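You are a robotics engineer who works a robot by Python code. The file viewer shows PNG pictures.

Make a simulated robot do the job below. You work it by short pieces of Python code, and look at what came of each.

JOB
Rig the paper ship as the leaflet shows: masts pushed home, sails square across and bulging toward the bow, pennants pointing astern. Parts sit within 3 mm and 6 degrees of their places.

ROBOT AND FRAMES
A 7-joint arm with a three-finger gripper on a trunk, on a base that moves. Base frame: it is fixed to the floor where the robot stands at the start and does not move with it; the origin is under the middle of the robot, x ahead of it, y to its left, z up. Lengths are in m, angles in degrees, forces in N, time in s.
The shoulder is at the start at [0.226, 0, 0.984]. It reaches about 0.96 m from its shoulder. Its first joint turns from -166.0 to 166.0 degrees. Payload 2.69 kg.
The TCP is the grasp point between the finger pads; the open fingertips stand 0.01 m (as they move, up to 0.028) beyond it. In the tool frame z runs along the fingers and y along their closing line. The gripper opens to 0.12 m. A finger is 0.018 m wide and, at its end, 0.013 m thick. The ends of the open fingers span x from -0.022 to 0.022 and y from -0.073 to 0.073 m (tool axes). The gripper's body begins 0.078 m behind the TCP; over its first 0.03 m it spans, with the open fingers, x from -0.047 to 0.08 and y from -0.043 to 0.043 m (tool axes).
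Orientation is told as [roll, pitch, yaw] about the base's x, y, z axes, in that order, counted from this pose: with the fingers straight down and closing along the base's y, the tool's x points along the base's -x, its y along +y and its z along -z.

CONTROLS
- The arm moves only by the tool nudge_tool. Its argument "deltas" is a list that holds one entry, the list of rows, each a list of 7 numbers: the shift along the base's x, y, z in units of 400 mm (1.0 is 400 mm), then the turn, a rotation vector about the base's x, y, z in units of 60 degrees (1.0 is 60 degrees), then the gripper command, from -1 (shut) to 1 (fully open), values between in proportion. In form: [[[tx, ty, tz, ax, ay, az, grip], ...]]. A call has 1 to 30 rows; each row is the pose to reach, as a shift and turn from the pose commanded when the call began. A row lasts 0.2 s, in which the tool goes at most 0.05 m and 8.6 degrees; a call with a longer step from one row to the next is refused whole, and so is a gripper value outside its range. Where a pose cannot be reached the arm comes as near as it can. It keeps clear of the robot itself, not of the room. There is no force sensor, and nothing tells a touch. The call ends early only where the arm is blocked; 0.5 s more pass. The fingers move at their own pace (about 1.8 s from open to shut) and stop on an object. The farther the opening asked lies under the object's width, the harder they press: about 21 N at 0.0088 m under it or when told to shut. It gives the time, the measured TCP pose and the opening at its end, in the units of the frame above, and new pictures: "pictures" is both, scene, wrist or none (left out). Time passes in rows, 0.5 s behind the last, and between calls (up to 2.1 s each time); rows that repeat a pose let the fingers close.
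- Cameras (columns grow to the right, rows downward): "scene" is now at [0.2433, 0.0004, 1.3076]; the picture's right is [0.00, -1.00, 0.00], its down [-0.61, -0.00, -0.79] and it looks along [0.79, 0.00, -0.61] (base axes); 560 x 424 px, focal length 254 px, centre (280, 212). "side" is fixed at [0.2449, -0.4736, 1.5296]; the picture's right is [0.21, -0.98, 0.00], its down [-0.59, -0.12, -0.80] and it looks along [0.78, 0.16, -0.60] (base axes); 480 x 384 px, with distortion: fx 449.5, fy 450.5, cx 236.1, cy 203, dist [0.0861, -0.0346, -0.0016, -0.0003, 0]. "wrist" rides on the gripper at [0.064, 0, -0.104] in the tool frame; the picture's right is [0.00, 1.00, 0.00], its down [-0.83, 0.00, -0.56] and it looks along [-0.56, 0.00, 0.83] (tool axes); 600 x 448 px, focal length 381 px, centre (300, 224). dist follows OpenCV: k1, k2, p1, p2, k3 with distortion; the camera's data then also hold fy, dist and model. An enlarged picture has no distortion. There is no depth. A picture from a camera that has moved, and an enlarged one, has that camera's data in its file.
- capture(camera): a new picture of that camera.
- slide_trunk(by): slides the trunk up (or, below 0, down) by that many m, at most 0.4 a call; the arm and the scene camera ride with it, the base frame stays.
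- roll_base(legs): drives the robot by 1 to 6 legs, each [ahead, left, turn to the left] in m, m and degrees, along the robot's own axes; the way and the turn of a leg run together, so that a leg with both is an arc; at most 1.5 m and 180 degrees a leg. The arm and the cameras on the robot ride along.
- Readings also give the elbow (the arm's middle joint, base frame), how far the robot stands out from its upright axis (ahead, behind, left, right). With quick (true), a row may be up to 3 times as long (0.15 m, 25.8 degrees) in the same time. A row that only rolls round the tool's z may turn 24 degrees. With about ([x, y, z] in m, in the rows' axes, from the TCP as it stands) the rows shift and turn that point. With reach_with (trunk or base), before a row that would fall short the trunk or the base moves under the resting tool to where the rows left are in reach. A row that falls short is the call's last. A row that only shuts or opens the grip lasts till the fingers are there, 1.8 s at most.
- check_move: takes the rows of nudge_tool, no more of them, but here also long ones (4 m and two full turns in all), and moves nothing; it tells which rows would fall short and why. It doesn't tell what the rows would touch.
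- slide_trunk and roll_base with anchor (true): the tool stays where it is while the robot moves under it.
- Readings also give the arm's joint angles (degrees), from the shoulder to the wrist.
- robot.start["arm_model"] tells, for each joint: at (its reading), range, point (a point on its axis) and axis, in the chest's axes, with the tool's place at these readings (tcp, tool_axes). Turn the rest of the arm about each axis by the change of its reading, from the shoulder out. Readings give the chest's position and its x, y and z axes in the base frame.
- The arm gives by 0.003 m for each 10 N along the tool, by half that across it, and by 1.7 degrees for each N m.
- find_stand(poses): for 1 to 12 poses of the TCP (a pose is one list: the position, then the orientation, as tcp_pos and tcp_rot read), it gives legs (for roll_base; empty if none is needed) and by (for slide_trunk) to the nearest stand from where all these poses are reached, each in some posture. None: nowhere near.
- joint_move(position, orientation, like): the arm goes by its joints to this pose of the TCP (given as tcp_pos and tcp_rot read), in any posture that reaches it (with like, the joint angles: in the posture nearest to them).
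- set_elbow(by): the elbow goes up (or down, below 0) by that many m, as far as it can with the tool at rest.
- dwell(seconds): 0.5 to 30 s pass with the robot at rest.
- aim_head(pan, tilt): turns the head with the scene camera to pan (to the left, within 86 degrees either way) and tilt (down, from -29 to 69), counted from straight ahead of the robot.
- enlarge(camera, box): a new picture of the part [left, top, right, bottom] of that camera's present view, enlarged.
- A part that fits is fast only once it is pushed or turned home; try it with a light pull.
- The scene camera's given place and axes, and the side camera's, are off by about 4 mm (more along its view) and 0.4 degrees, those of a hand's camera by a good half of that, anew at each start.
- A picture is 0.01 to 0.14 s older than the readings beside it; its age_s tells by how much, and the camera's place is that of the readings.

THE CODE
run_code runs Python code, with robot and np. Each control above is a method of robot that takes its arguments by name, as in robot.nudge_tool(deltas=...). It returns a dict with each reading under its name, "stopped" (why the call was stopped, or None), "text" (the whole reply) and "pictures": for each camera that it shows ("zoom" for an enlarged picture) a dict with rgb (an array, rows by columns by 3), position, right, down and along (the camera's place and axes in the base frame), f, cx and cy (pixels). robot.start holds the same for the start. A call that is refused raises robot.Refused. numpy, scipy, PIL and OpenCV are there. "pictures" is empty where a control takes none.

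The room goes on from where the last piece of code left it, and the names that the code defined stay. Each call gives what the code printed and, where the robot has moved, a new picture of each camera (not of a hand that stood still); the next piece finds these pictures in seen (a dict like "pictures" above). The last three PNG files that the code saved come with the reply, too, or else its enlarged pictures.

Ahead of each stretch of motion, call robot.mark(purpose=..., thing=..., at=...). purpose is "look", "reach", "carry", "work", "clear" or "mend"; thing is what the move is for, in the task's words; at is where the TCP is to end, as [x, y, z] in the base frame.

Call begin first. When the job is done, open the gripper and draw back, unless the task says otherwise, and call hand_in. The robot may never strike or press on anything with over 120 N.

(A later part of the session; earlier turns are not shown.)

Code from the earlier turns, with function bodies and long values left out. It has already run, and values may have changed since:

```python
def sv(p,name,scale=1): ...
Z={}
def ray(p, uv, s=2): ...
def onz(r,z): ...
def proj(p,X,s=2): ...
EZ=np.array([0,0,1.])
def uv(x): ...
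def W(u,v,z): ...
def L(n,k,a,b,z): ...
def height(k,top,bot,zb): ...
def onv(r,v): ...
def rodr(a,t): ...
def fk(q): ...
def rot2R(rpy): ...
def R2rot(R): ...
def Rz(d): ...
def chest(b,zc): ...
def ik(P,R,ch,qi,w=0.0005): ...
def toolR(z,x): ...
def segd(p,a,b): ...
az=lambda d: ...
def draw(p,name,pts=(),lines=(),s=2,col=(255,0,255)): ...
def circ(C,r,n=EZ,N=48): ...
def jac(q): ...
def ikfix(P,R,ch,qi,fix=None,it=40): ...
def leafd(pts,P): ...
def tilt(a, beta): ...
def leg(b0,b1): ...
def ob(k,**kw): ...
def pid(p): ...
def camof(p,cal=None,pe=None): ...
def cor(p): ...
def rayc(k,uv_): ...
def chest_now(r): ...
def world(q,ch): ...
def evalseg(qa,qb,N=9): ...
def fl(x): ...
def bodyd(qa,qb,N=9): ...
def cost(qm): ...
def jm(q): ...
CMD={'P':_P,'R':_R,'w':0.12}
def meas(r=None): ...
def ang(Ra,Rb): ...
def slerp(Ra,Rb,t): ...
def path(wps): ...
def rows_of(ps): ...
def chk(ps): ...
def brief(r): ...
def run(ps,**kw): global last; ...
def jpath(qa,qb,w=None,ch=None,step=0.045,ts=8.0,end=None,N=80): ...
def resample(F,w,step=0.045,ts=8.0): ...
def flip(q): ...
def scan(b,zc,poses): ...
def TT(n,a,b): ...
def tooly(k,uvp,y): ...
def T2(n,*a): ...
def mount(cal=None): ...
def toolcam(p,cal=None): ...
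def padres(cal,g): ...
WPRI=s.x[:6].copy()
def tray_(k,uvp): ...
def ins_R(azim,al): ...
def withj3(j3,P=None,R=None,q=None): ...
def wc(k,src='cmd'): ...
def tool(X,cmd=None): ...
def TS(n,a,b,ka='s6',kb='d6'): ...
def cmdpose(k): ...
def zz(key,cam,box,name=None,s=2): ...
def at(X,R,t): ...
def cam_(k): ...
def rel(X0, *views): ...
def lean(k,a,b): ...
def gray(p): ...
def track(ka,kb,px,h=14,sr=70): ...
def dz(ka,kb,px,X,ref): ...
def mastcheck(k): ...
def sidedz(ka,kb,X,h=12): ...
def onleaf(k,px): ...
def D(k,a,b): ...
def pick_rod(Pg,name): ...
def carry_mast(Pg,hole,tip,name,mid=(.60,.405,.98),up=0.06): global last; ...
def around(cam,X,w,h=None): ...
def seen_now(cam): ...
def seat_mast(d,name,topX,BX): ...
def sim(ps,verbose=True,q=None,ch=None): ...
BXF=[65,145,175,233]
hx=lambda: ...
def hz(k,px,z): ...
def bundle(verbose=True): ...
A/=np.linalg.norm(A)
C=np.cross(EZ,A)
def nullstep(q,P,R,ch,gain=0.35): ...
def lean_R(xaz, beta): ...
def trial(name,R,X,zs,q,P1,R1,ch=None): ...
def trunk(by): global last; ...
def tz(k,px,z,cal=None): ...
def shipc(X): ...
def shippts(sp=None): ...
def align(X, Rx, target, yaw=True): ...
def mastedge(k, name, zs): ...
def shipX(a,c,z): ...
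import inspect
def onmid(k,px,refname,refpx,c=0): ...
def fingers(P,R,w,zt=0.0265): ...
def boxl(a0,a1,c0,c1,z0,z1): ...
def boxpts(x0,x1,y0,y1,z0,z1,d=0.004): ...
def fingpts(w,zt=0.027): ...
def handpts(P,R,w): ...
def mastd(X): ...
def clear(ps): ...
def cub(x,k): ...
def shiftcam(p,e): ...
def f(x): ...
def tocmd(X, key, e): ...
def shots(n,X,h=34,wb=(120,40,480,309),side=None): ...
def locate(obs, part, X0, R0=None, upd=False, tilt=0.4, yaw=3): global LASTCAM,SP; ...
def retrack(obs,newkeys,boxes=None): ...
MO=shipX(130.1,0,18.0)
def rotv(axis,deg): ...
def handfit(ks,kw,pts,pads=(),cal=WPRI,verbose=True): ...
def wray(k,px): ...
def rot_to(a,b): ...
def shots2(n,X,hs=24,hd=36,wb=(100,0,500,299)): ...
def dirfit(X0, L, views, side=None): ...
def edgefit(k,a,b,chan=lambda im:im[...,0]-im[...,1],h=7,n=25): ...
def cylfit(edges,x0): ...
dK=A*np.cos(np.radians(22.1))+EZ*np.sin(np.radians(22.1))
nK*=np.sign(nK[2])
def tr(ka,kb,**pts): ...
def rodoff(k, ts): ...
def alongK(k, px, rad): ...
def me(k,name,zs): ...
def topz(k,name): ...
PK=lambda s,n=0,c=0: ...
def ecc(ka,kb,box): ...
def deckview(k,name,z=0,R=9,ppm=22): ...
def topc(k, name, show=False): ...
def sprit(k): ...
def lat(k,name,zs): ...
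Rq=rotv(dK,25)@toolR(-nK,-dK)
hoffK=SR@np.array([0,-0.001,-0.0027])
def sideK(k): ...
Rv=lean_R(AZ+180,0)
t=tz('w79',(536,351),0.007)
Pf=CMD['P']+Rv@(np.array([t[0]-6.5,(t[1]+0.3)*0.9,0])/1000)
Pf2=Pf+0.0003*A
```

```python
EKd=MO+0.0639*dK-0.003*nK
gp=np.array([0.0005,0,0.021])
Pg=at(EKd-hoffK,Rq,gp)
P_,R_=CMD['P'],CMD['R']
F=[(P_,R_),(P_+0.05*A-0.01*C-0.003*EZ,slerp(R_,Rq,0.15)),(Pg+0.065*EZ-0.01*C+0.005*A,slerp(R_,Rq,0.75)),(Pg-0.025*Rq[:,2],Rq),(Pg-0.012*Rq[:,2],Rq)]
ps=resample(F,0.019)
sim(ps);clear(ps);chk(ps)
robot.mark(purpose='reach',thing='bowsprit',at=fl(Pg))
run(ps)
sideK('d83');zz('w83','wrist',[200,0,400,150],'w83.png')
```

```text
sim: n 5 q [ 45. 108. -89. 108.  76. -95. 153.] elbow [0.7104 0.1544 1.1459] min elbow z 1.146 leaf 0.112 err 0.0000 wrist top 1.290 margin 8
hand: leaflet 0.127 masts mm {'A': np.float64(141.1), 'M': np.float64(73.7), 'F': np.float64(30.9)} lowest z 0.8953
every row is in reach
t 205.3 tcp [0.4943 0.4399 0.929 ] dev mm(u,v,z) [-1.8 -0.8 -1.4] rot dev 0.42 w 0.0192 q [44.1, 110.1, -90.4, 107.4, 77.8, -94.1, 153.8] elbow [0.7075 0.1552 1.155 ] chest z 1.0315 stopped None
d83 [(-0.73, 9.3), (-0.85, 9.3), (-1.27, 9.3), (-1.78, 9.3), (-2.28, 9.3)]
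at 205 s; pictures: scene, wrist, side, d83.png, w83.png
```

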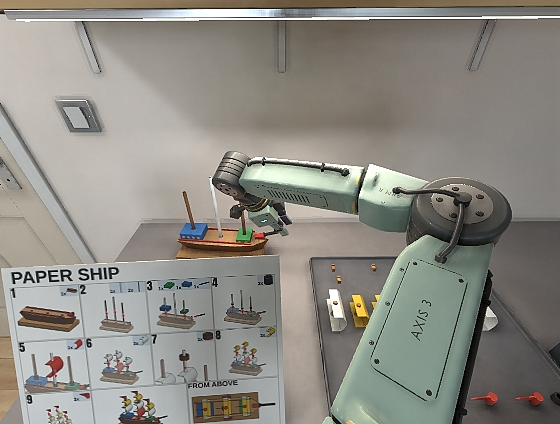

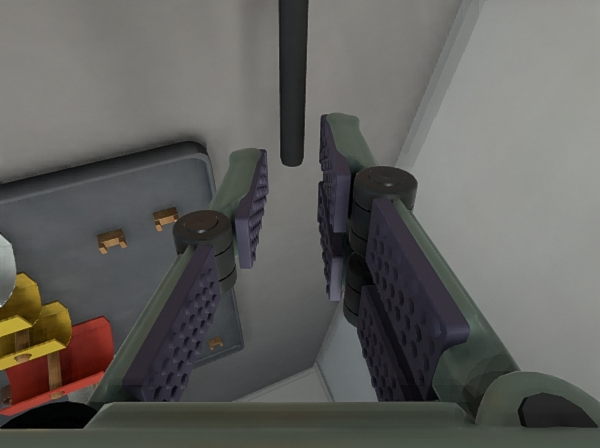

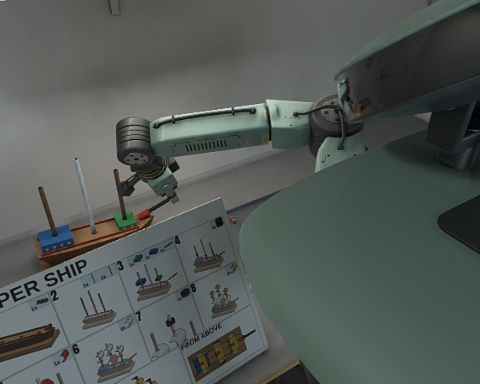

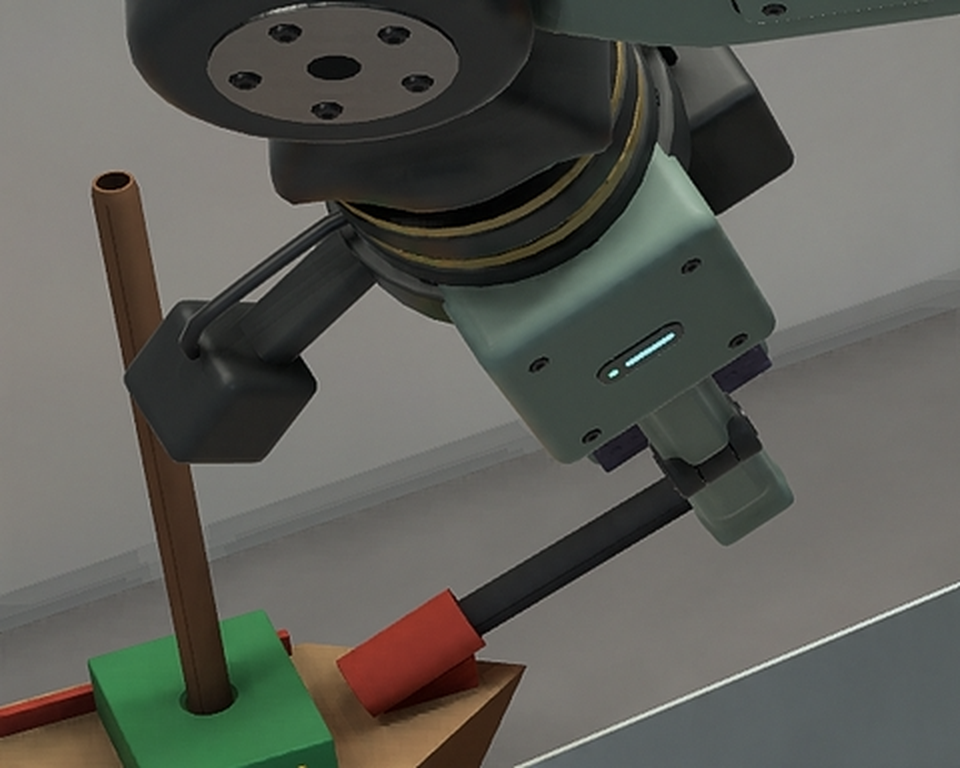

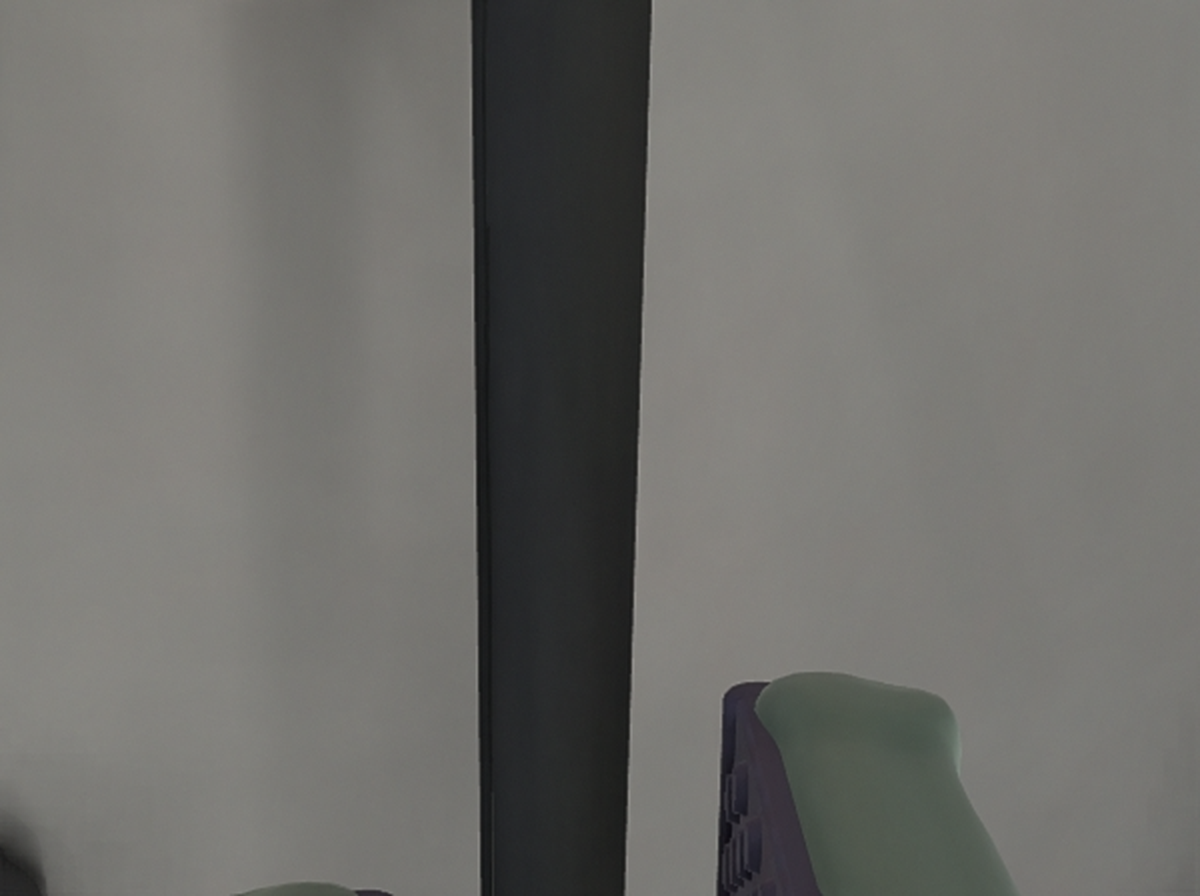

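```python
def rodtool(k,ys):
    im=Z[k]['rgb'].astype('f4').mean(2);tc_=toolcam(Z[k],WPRI);out=[]
    for y in ys:
        row=im[y//2-2:y//2+3].mean(0);g=np.gradient(row);x=np.arange(len(row))+.5;i=int(np.argmin(np.convolve(row,np.ones(41),'same')[30:-30]))+30;e=[]
        for sg in(-1,1):
            w_=np.maximum(sg*g,0)*(sg*(x-i)>0)*(abs(x-i)<75);w_=np.maximum(w_-0.4*w_.max(),0);e.append(2*(w_@x)/w_.sum())
        o,d_=ray(tc_,(np.mean(e),y));dep=9.35e-3*tc_['f']*2/(e[1]-e[0]);out.append(o+d_*dep/(d_@tc_['along']))
    return np.array(out)
zz('w83b','wrist',[200,40,400,190])
Xr=rodtool('w83b',[20,200,400,600,680]);print(np.round(Xr*1000,2))
e=tz('w83b',(552,742),Xr[-1][2]);print('end',e)
sv(Z['w83b'],'a.png',2)
```

```text
[[43.77  0.03 32.33]
 [34.15 -0.18 33.2 ]
 [22.47 -0.43 33.72]
 [ 9.43 -0.7  34.5 ]
 [ 4.05 -0.8  34.22]]
end [-0.3609 -0.8734 34.2206]
at 205 s; pictures: a.png
```

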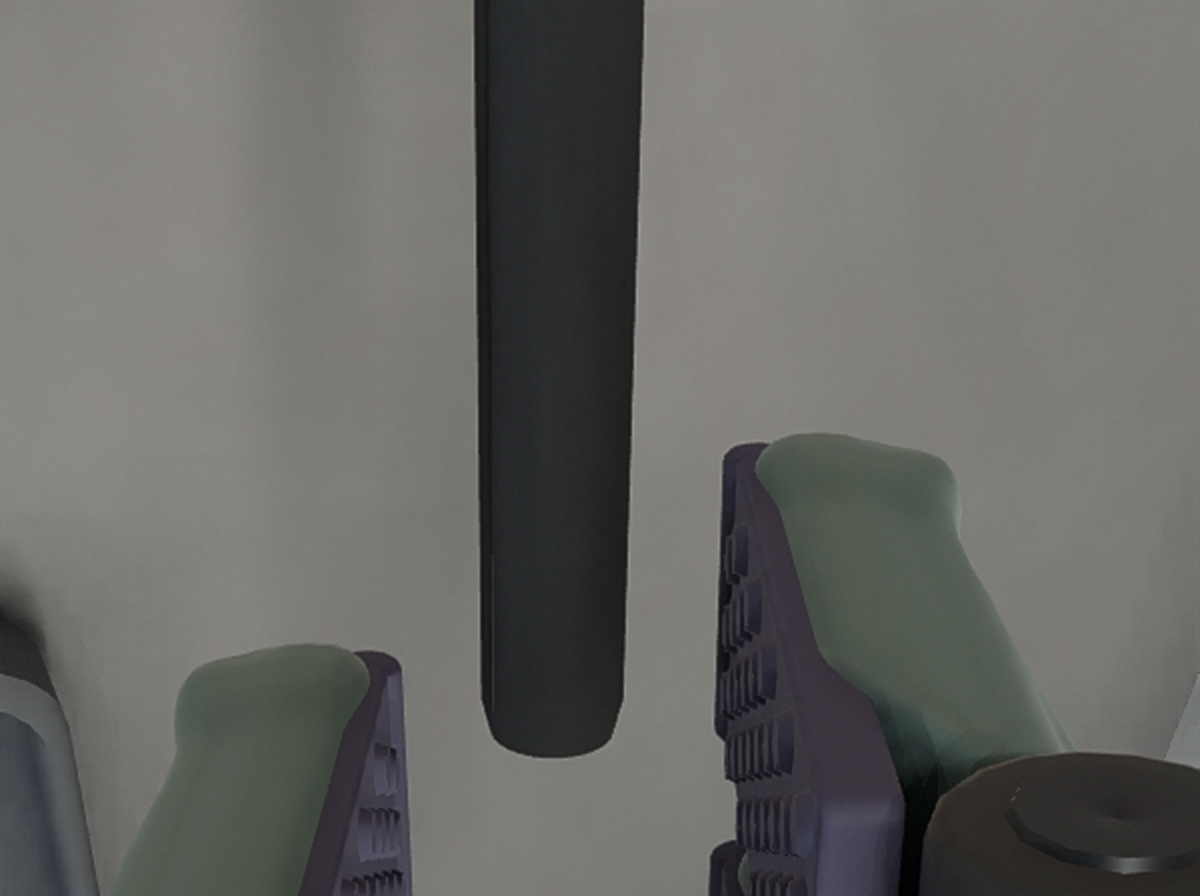

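```python
Pg=CMD['P']+Rq@np.array([-0.0011,-0.0006,0.0127])
PS=lambda s,n=0,c=0:Pg+(s*dK+(3.2+n)*nK+c*C)/1000
robot.mark(purpose='mend',thing='bowsprit',at=fl(PS(3)))
run(path([(Pg,None,None,0.007),(None,None,0.0078),(PS(3),None,None,0.0025),(PS(28),None,None,0.0085),(PS(22),None,None,0.003),(PS(3),None,None,0.0065)]))
sideK('d84');zz('w84','wrist',[200,40,400,190],'w84.png');print(np.round(rodtool('w84',[20,200,400])*1000,2))
shots2(84,shipX(145,0,25),hd=0,wb=None);print(rodoff('s84',[5,9,14,25]))
```

```text
t 208.8 tcp [0.5027 0.4446 0.9238] dev mm(u,v,z) [-0.9 -0.2 -0.2] rot dev 0.53 w 0.0088 q [44.7, 109.0, -90.8, 106.9, 76.7, -93.7, 153.0] elbow [0.7118 0.1564 1.1467] chest z 1.032 stopped None
d84 [(-0.38, 9.3), (-0.34, 9.3), (-0.22, 9.3), (-0.07, 9.3), (1.06, 11.3)]
[[45.33 -0.47 21.52]
 [36.74 -0.4  21.05]
 [26.2  -0.33 21.15]]
[(-0.58, 9.3), (-0.55, 9.3), (-0.52, 9.3), (-0.43, 9.3)]
at 209 s; pictures: scene, wrist, side, d84.png, w84.png, s84.png
```

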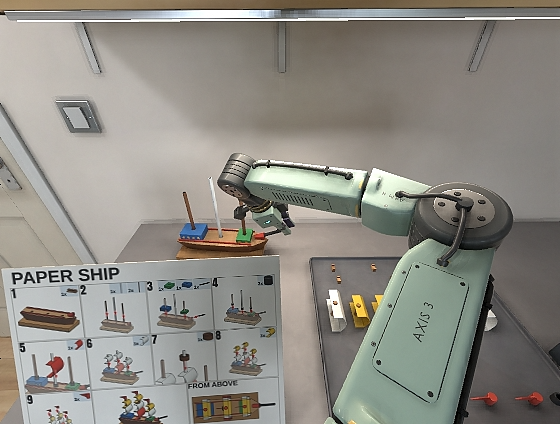

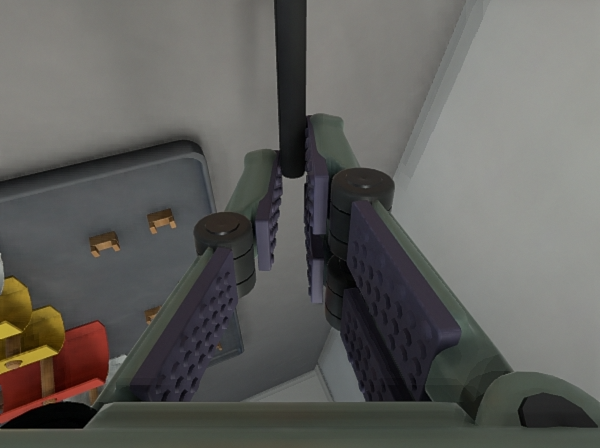

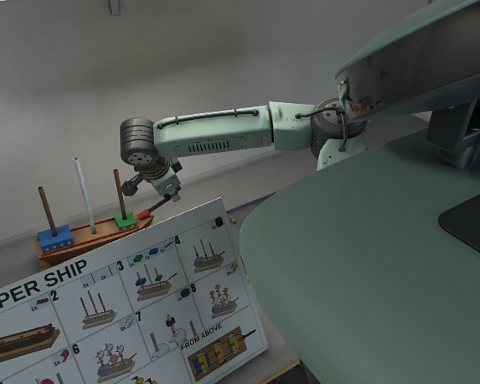

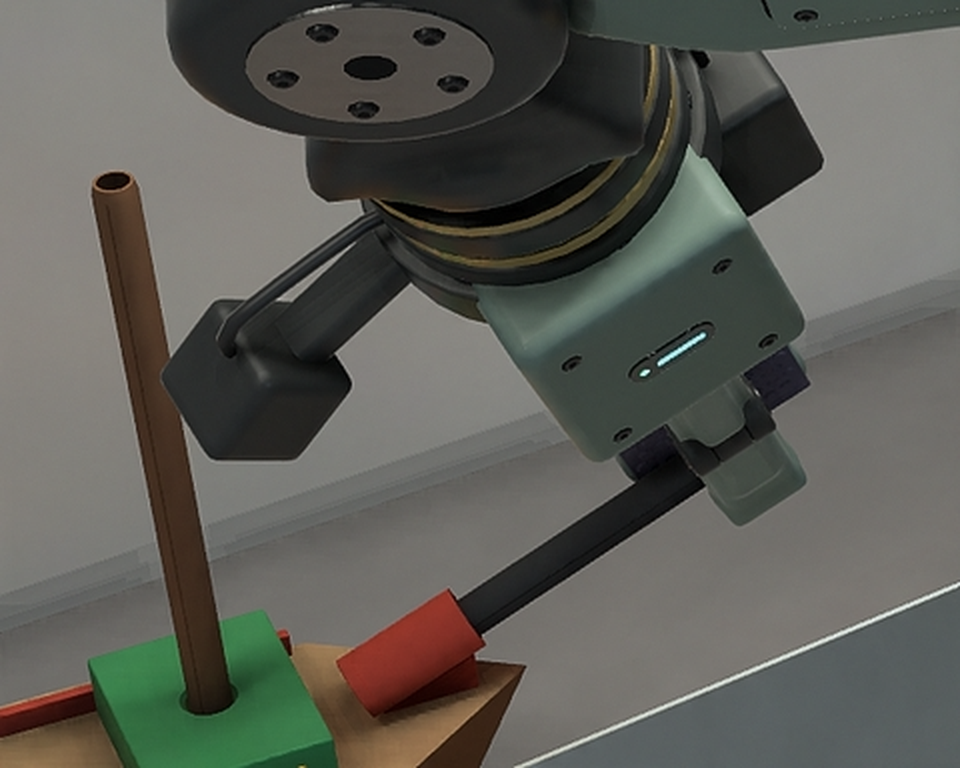

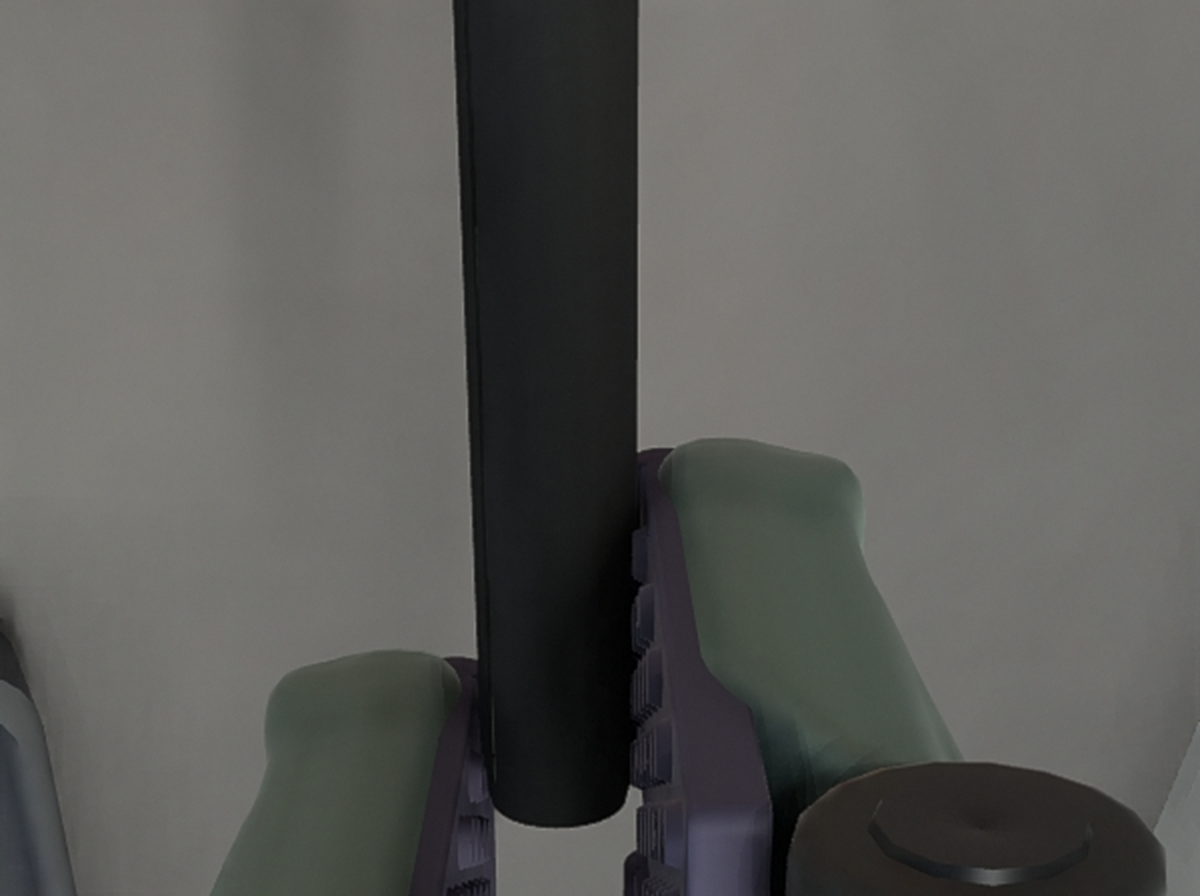

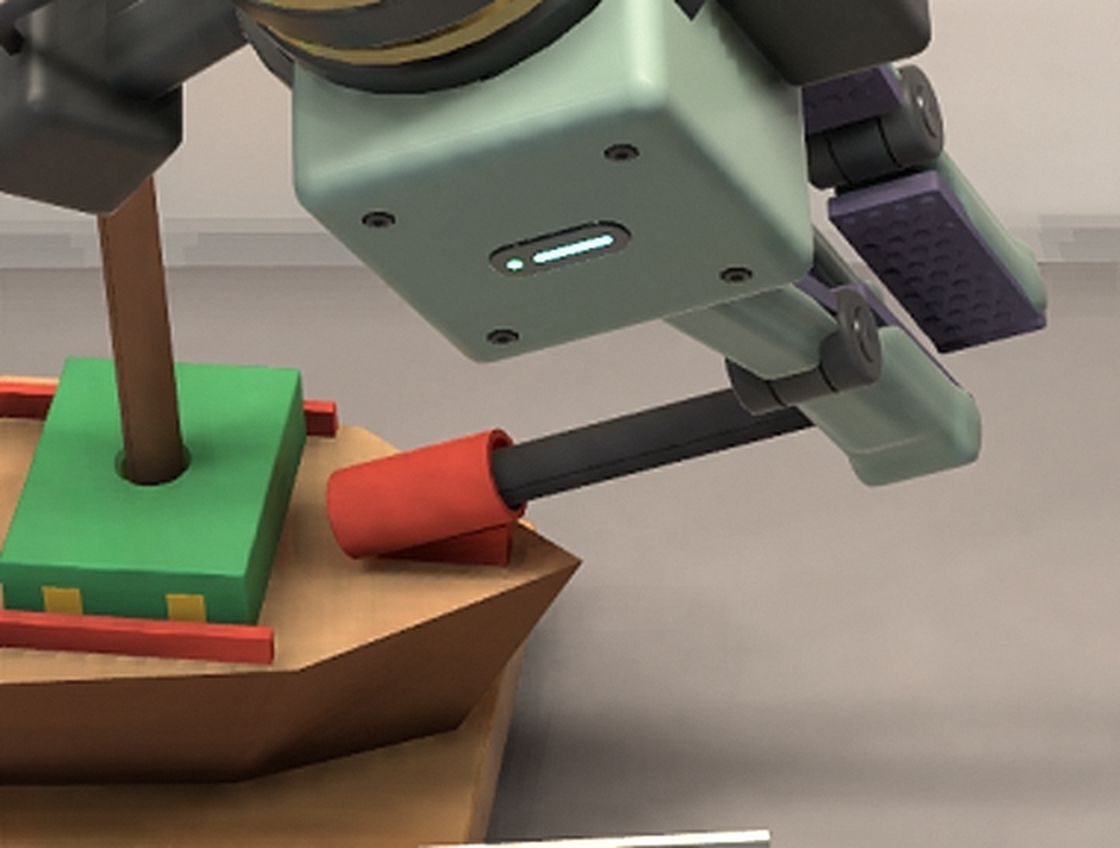

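```python
robot.mark(purpose='work',thing='bowsprit',at=fl(PS(-3)))
run(path([(PS(-3.5),None,None,0.0013),(None,None,None)]))
sideK('d85');zz('w85','wrist',[200,40,400,190],'w85.png')
```

```text
t 210.2 tcp [0.4996 0.4455 0.9226] dev mm(u,v,z) [2.  0.2 1.1] rot dev 0.50 w 0.0088 q [44.1, 108.8, -90.9, 106.8, 76.4, -94.0, 153.4] elbow [0.7072 0.1558 1.1494] chest z 1.0321 stopped None
d85 [(-0.28, 9.3), (-0.24, 9.3), (-0.06, 9.3), (0.14, 9.3), (1.55, 11.7)]
at 210 s; pictures: scene, wrist, side, d85.png, w85.png
```

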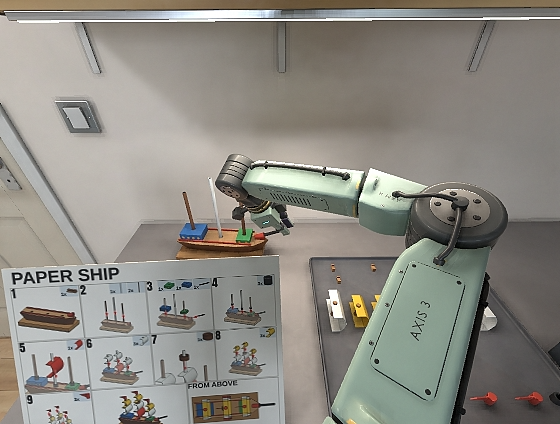

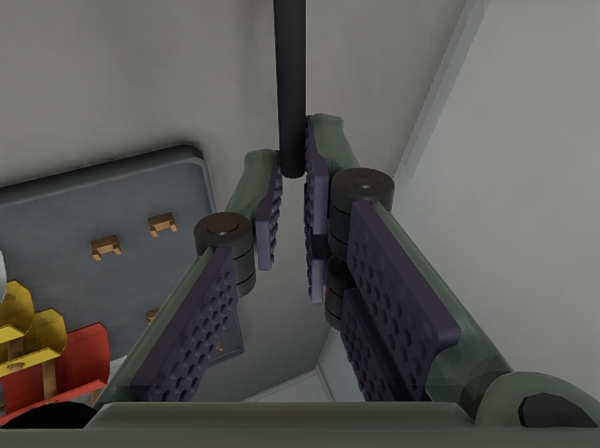

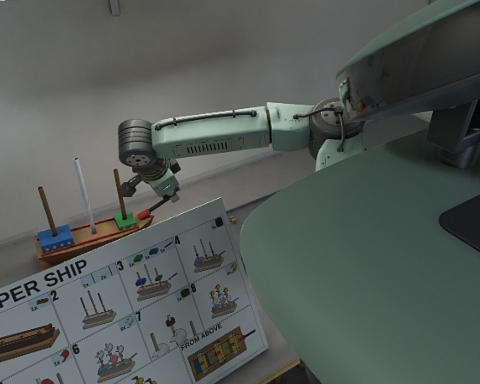

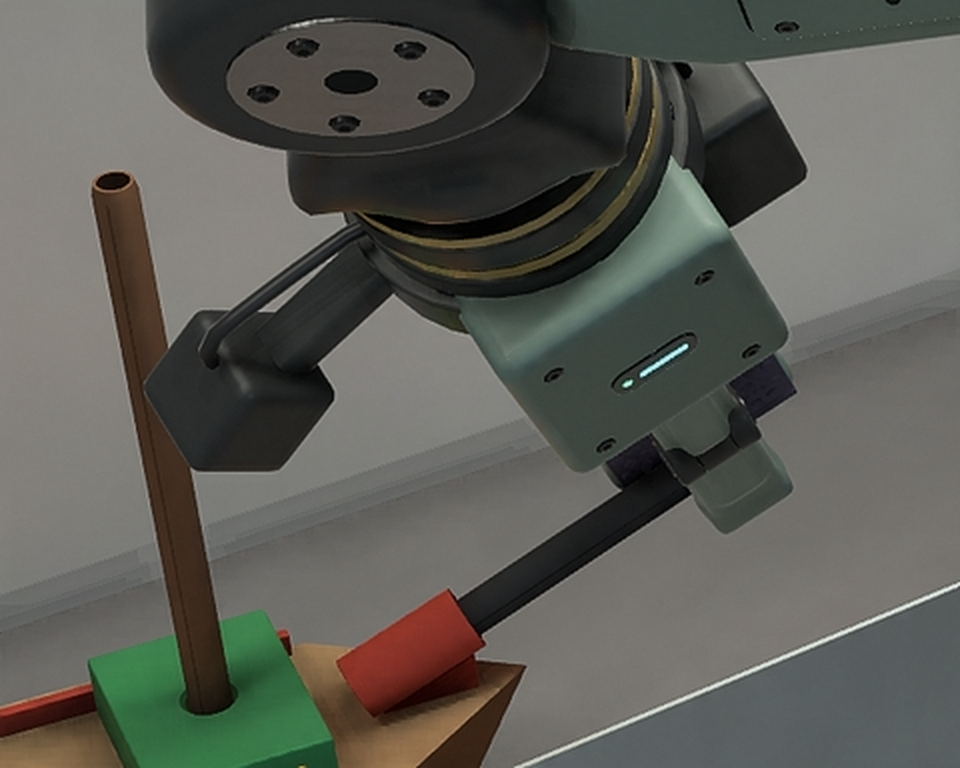

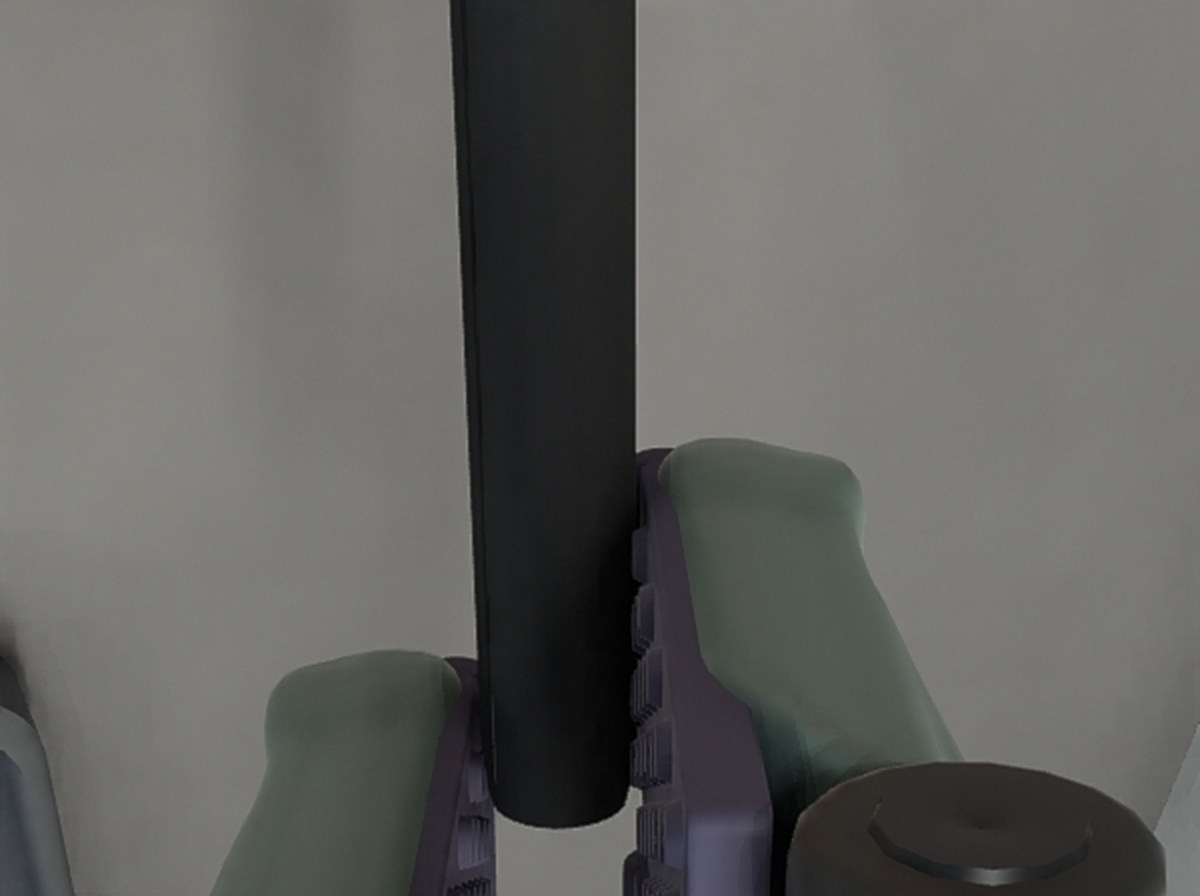

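```python
run(path([(PS(-6.5,-0.3),None,None,0.0015)]))
sideK('d86')
run(path([(PS(-2,-0.3),None,None,0.0025),(None,None,0.019)]))
sideK('d87');print(topc('d87','F'))
```

```text
t 211.0 tcp [0.4998 0.4454 0.9215] dev mm(u,v,z) [ 4.9 -0.2  1.4] rot dev 0.76 w 0.0088 q [43.8, 108.8, -91.2, 106.6, 76.1, -94.2, 153.5] elbow [0.705  0.1573 1.149 ] chest z 1.0325 stopped None
d86 [(-0.28, 9.3), (-0.24, 9.3), (-0.06, 9.3), (0.13, 9.3), (1.69, 12.0)]
t 212.0 tcp [0.498  0.4444 0.9209] dev mm(u,v,z) [-1.1 -0.8 -0.9] rot dev 0.20 w 0.0193 q [44.2, 108.6, -90.8, 106.9, 76.1, -93.8, 153.1] elbow [0.7102 0.1544 1.1452] chest z 1.0337 stopped None
d87 [(-0.72, 9.3), (-0.82, 9.3), (-1.2, 9.3), (-1.67, 9.3), (-2.11, 9.3)]
(-0.42, 0.57)
at 212 s; pictures: scene, wrist, side, d86.png, d87.png
```

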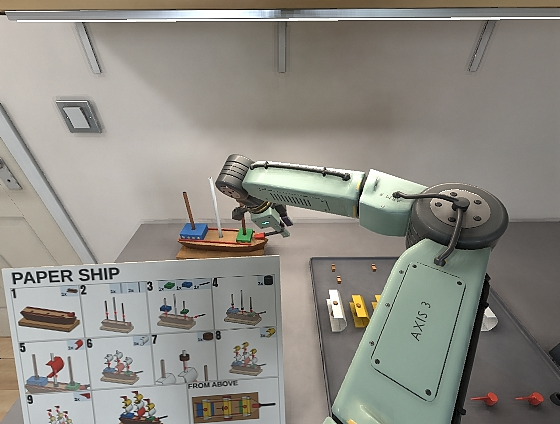

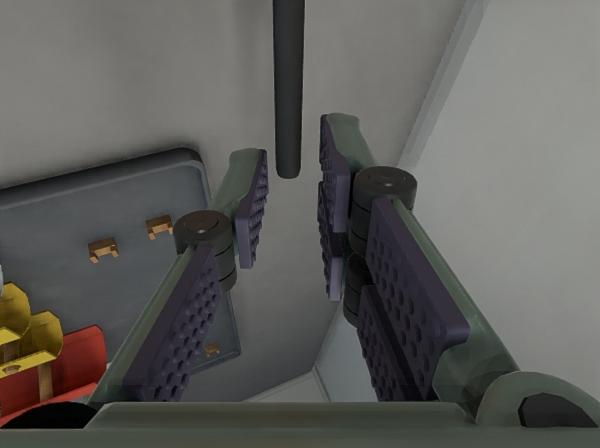

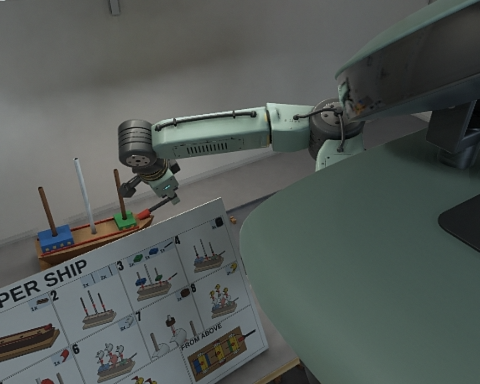

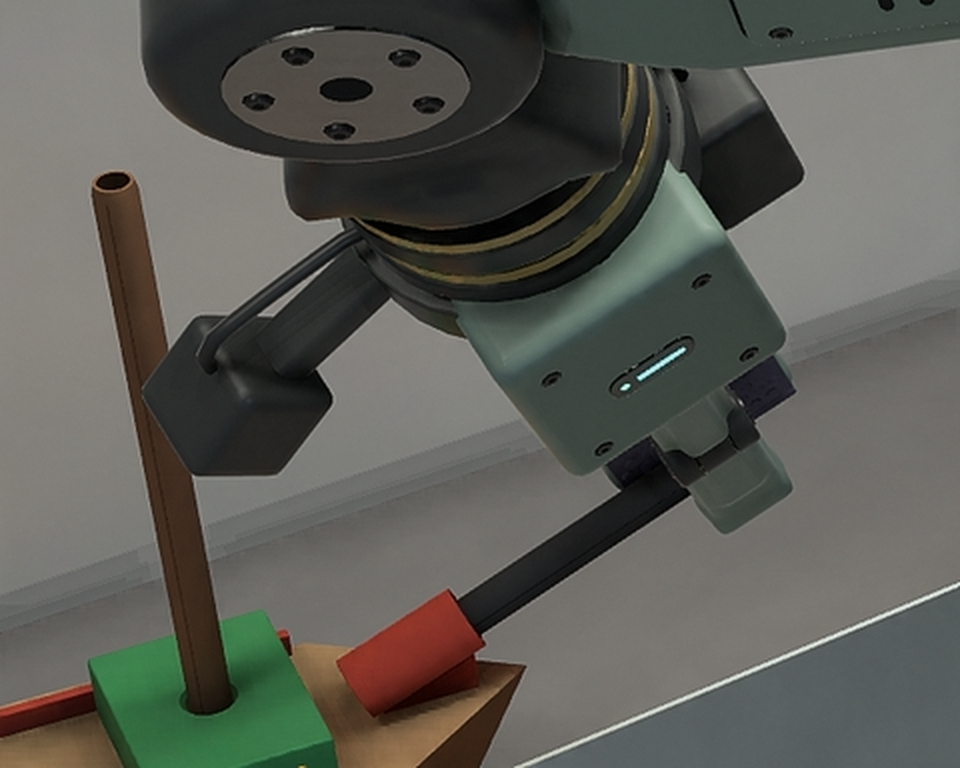

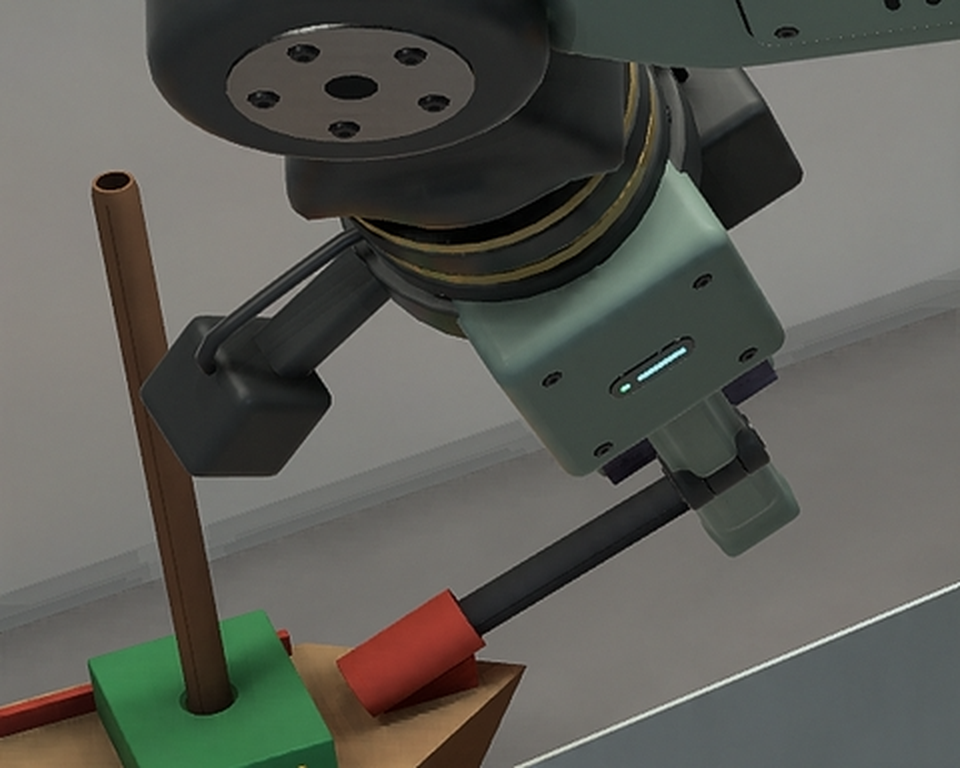

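```python
sv(Z['s48c'],'a.png',2);sv(Z['s48e'],'b.png',2)
for k in ['w2a','w2b','w2c','w2d','w3','w3f','w3s','w34','w35','w35b','w36']:
    c=cam_(k) if 'cmd' in Z[k] else cor(Z[k]);X=W(0.62,0.05,0.812);p=proj(c,X,1)
    if (X-c['position'])@c['along']>0 and 0<p[0]<600 and 0<p[1]<448:print(k,np.round(p),np.linalg.norm(X-c['position']).round(3),round(c['f']))
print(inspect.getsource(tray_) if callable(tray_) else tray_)
```

```text
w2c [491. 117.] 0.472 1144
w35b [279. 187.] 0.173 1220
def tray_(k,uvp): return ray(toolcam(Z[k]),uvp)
at 212 s; pictures: a.png, b.png
```

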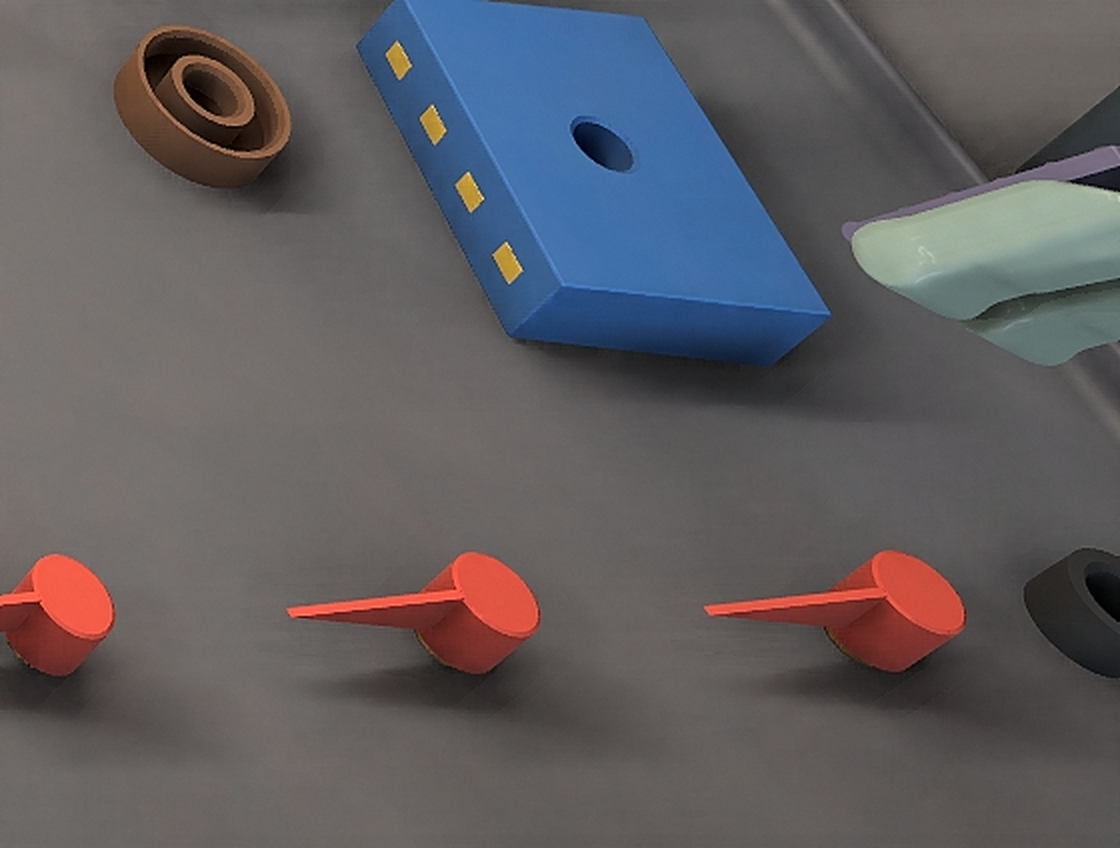

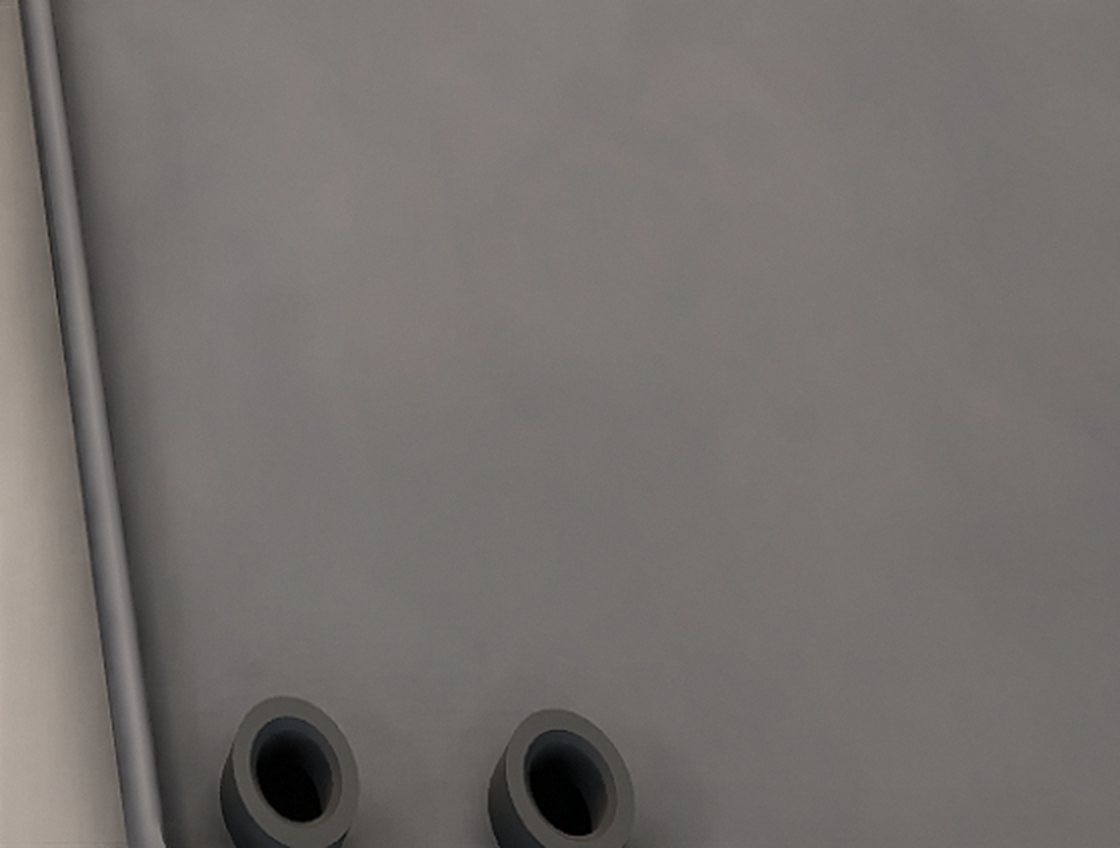

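```python
sv(Z['w35b'],'a.png',2);sv(Z['w2c'],'b.png',2);sv(Z['w48c'],'c.png',2)
c=cam_('s48c')
for n,px,z in [('pe1',(73,597),0.828),('pe2',(495,595),0.828),('pe3',(919,593),0.828),('pe2 tip',(290,610),0.828),('pe3 tip',(707,609),0.828),('bead3 left top',(1071,585),0.8187),('rim top',(820,0),0.816),('rim top',(1100,365),0.816),('nest',(214,94),0.8196)]:print(n,uv(onz(ray(c,px),z)))
c=cam_('s48e')
for n,px,z in [('be1',(295,769),0.8187),('be2',(571,782),0.8187),('rim in',(51,0),0.816),('rim in',(163,840),0.816),('rim out',(124,840),0.816)]:print(n,uv(onz(ray(c,px),z)))
```

```text
pe1 [0.7876 0.0788 0.828 ]
pe2 [0.8675 0.079  0.828 ]
pe3 [0.9478 0.0792 0.828 ]
pe2 tip [0.8273 0.0767 0.828 ]
pe3 tip [0.9058 0.0767 0.828 ]
bead3 left top [0.9862 0.0836 0.8187]
rim top [1.0327 0.2014 0.816 ]
rim top [1.0289 0.1234 0.816 ]
nest [0.8757 0.1779 0.8196]
be1 [0.6005 0.0525 0.8187]
be2 [0.6378 0.051  0.8187]
rim in [0.5819 0.1545 0.816 ]
rim in [0.5816 0.0455 0.816 ]
rim out [0.5763 0.0455 0.816 ]
at 212 s; pictures: a.png, b.png, c.png
```

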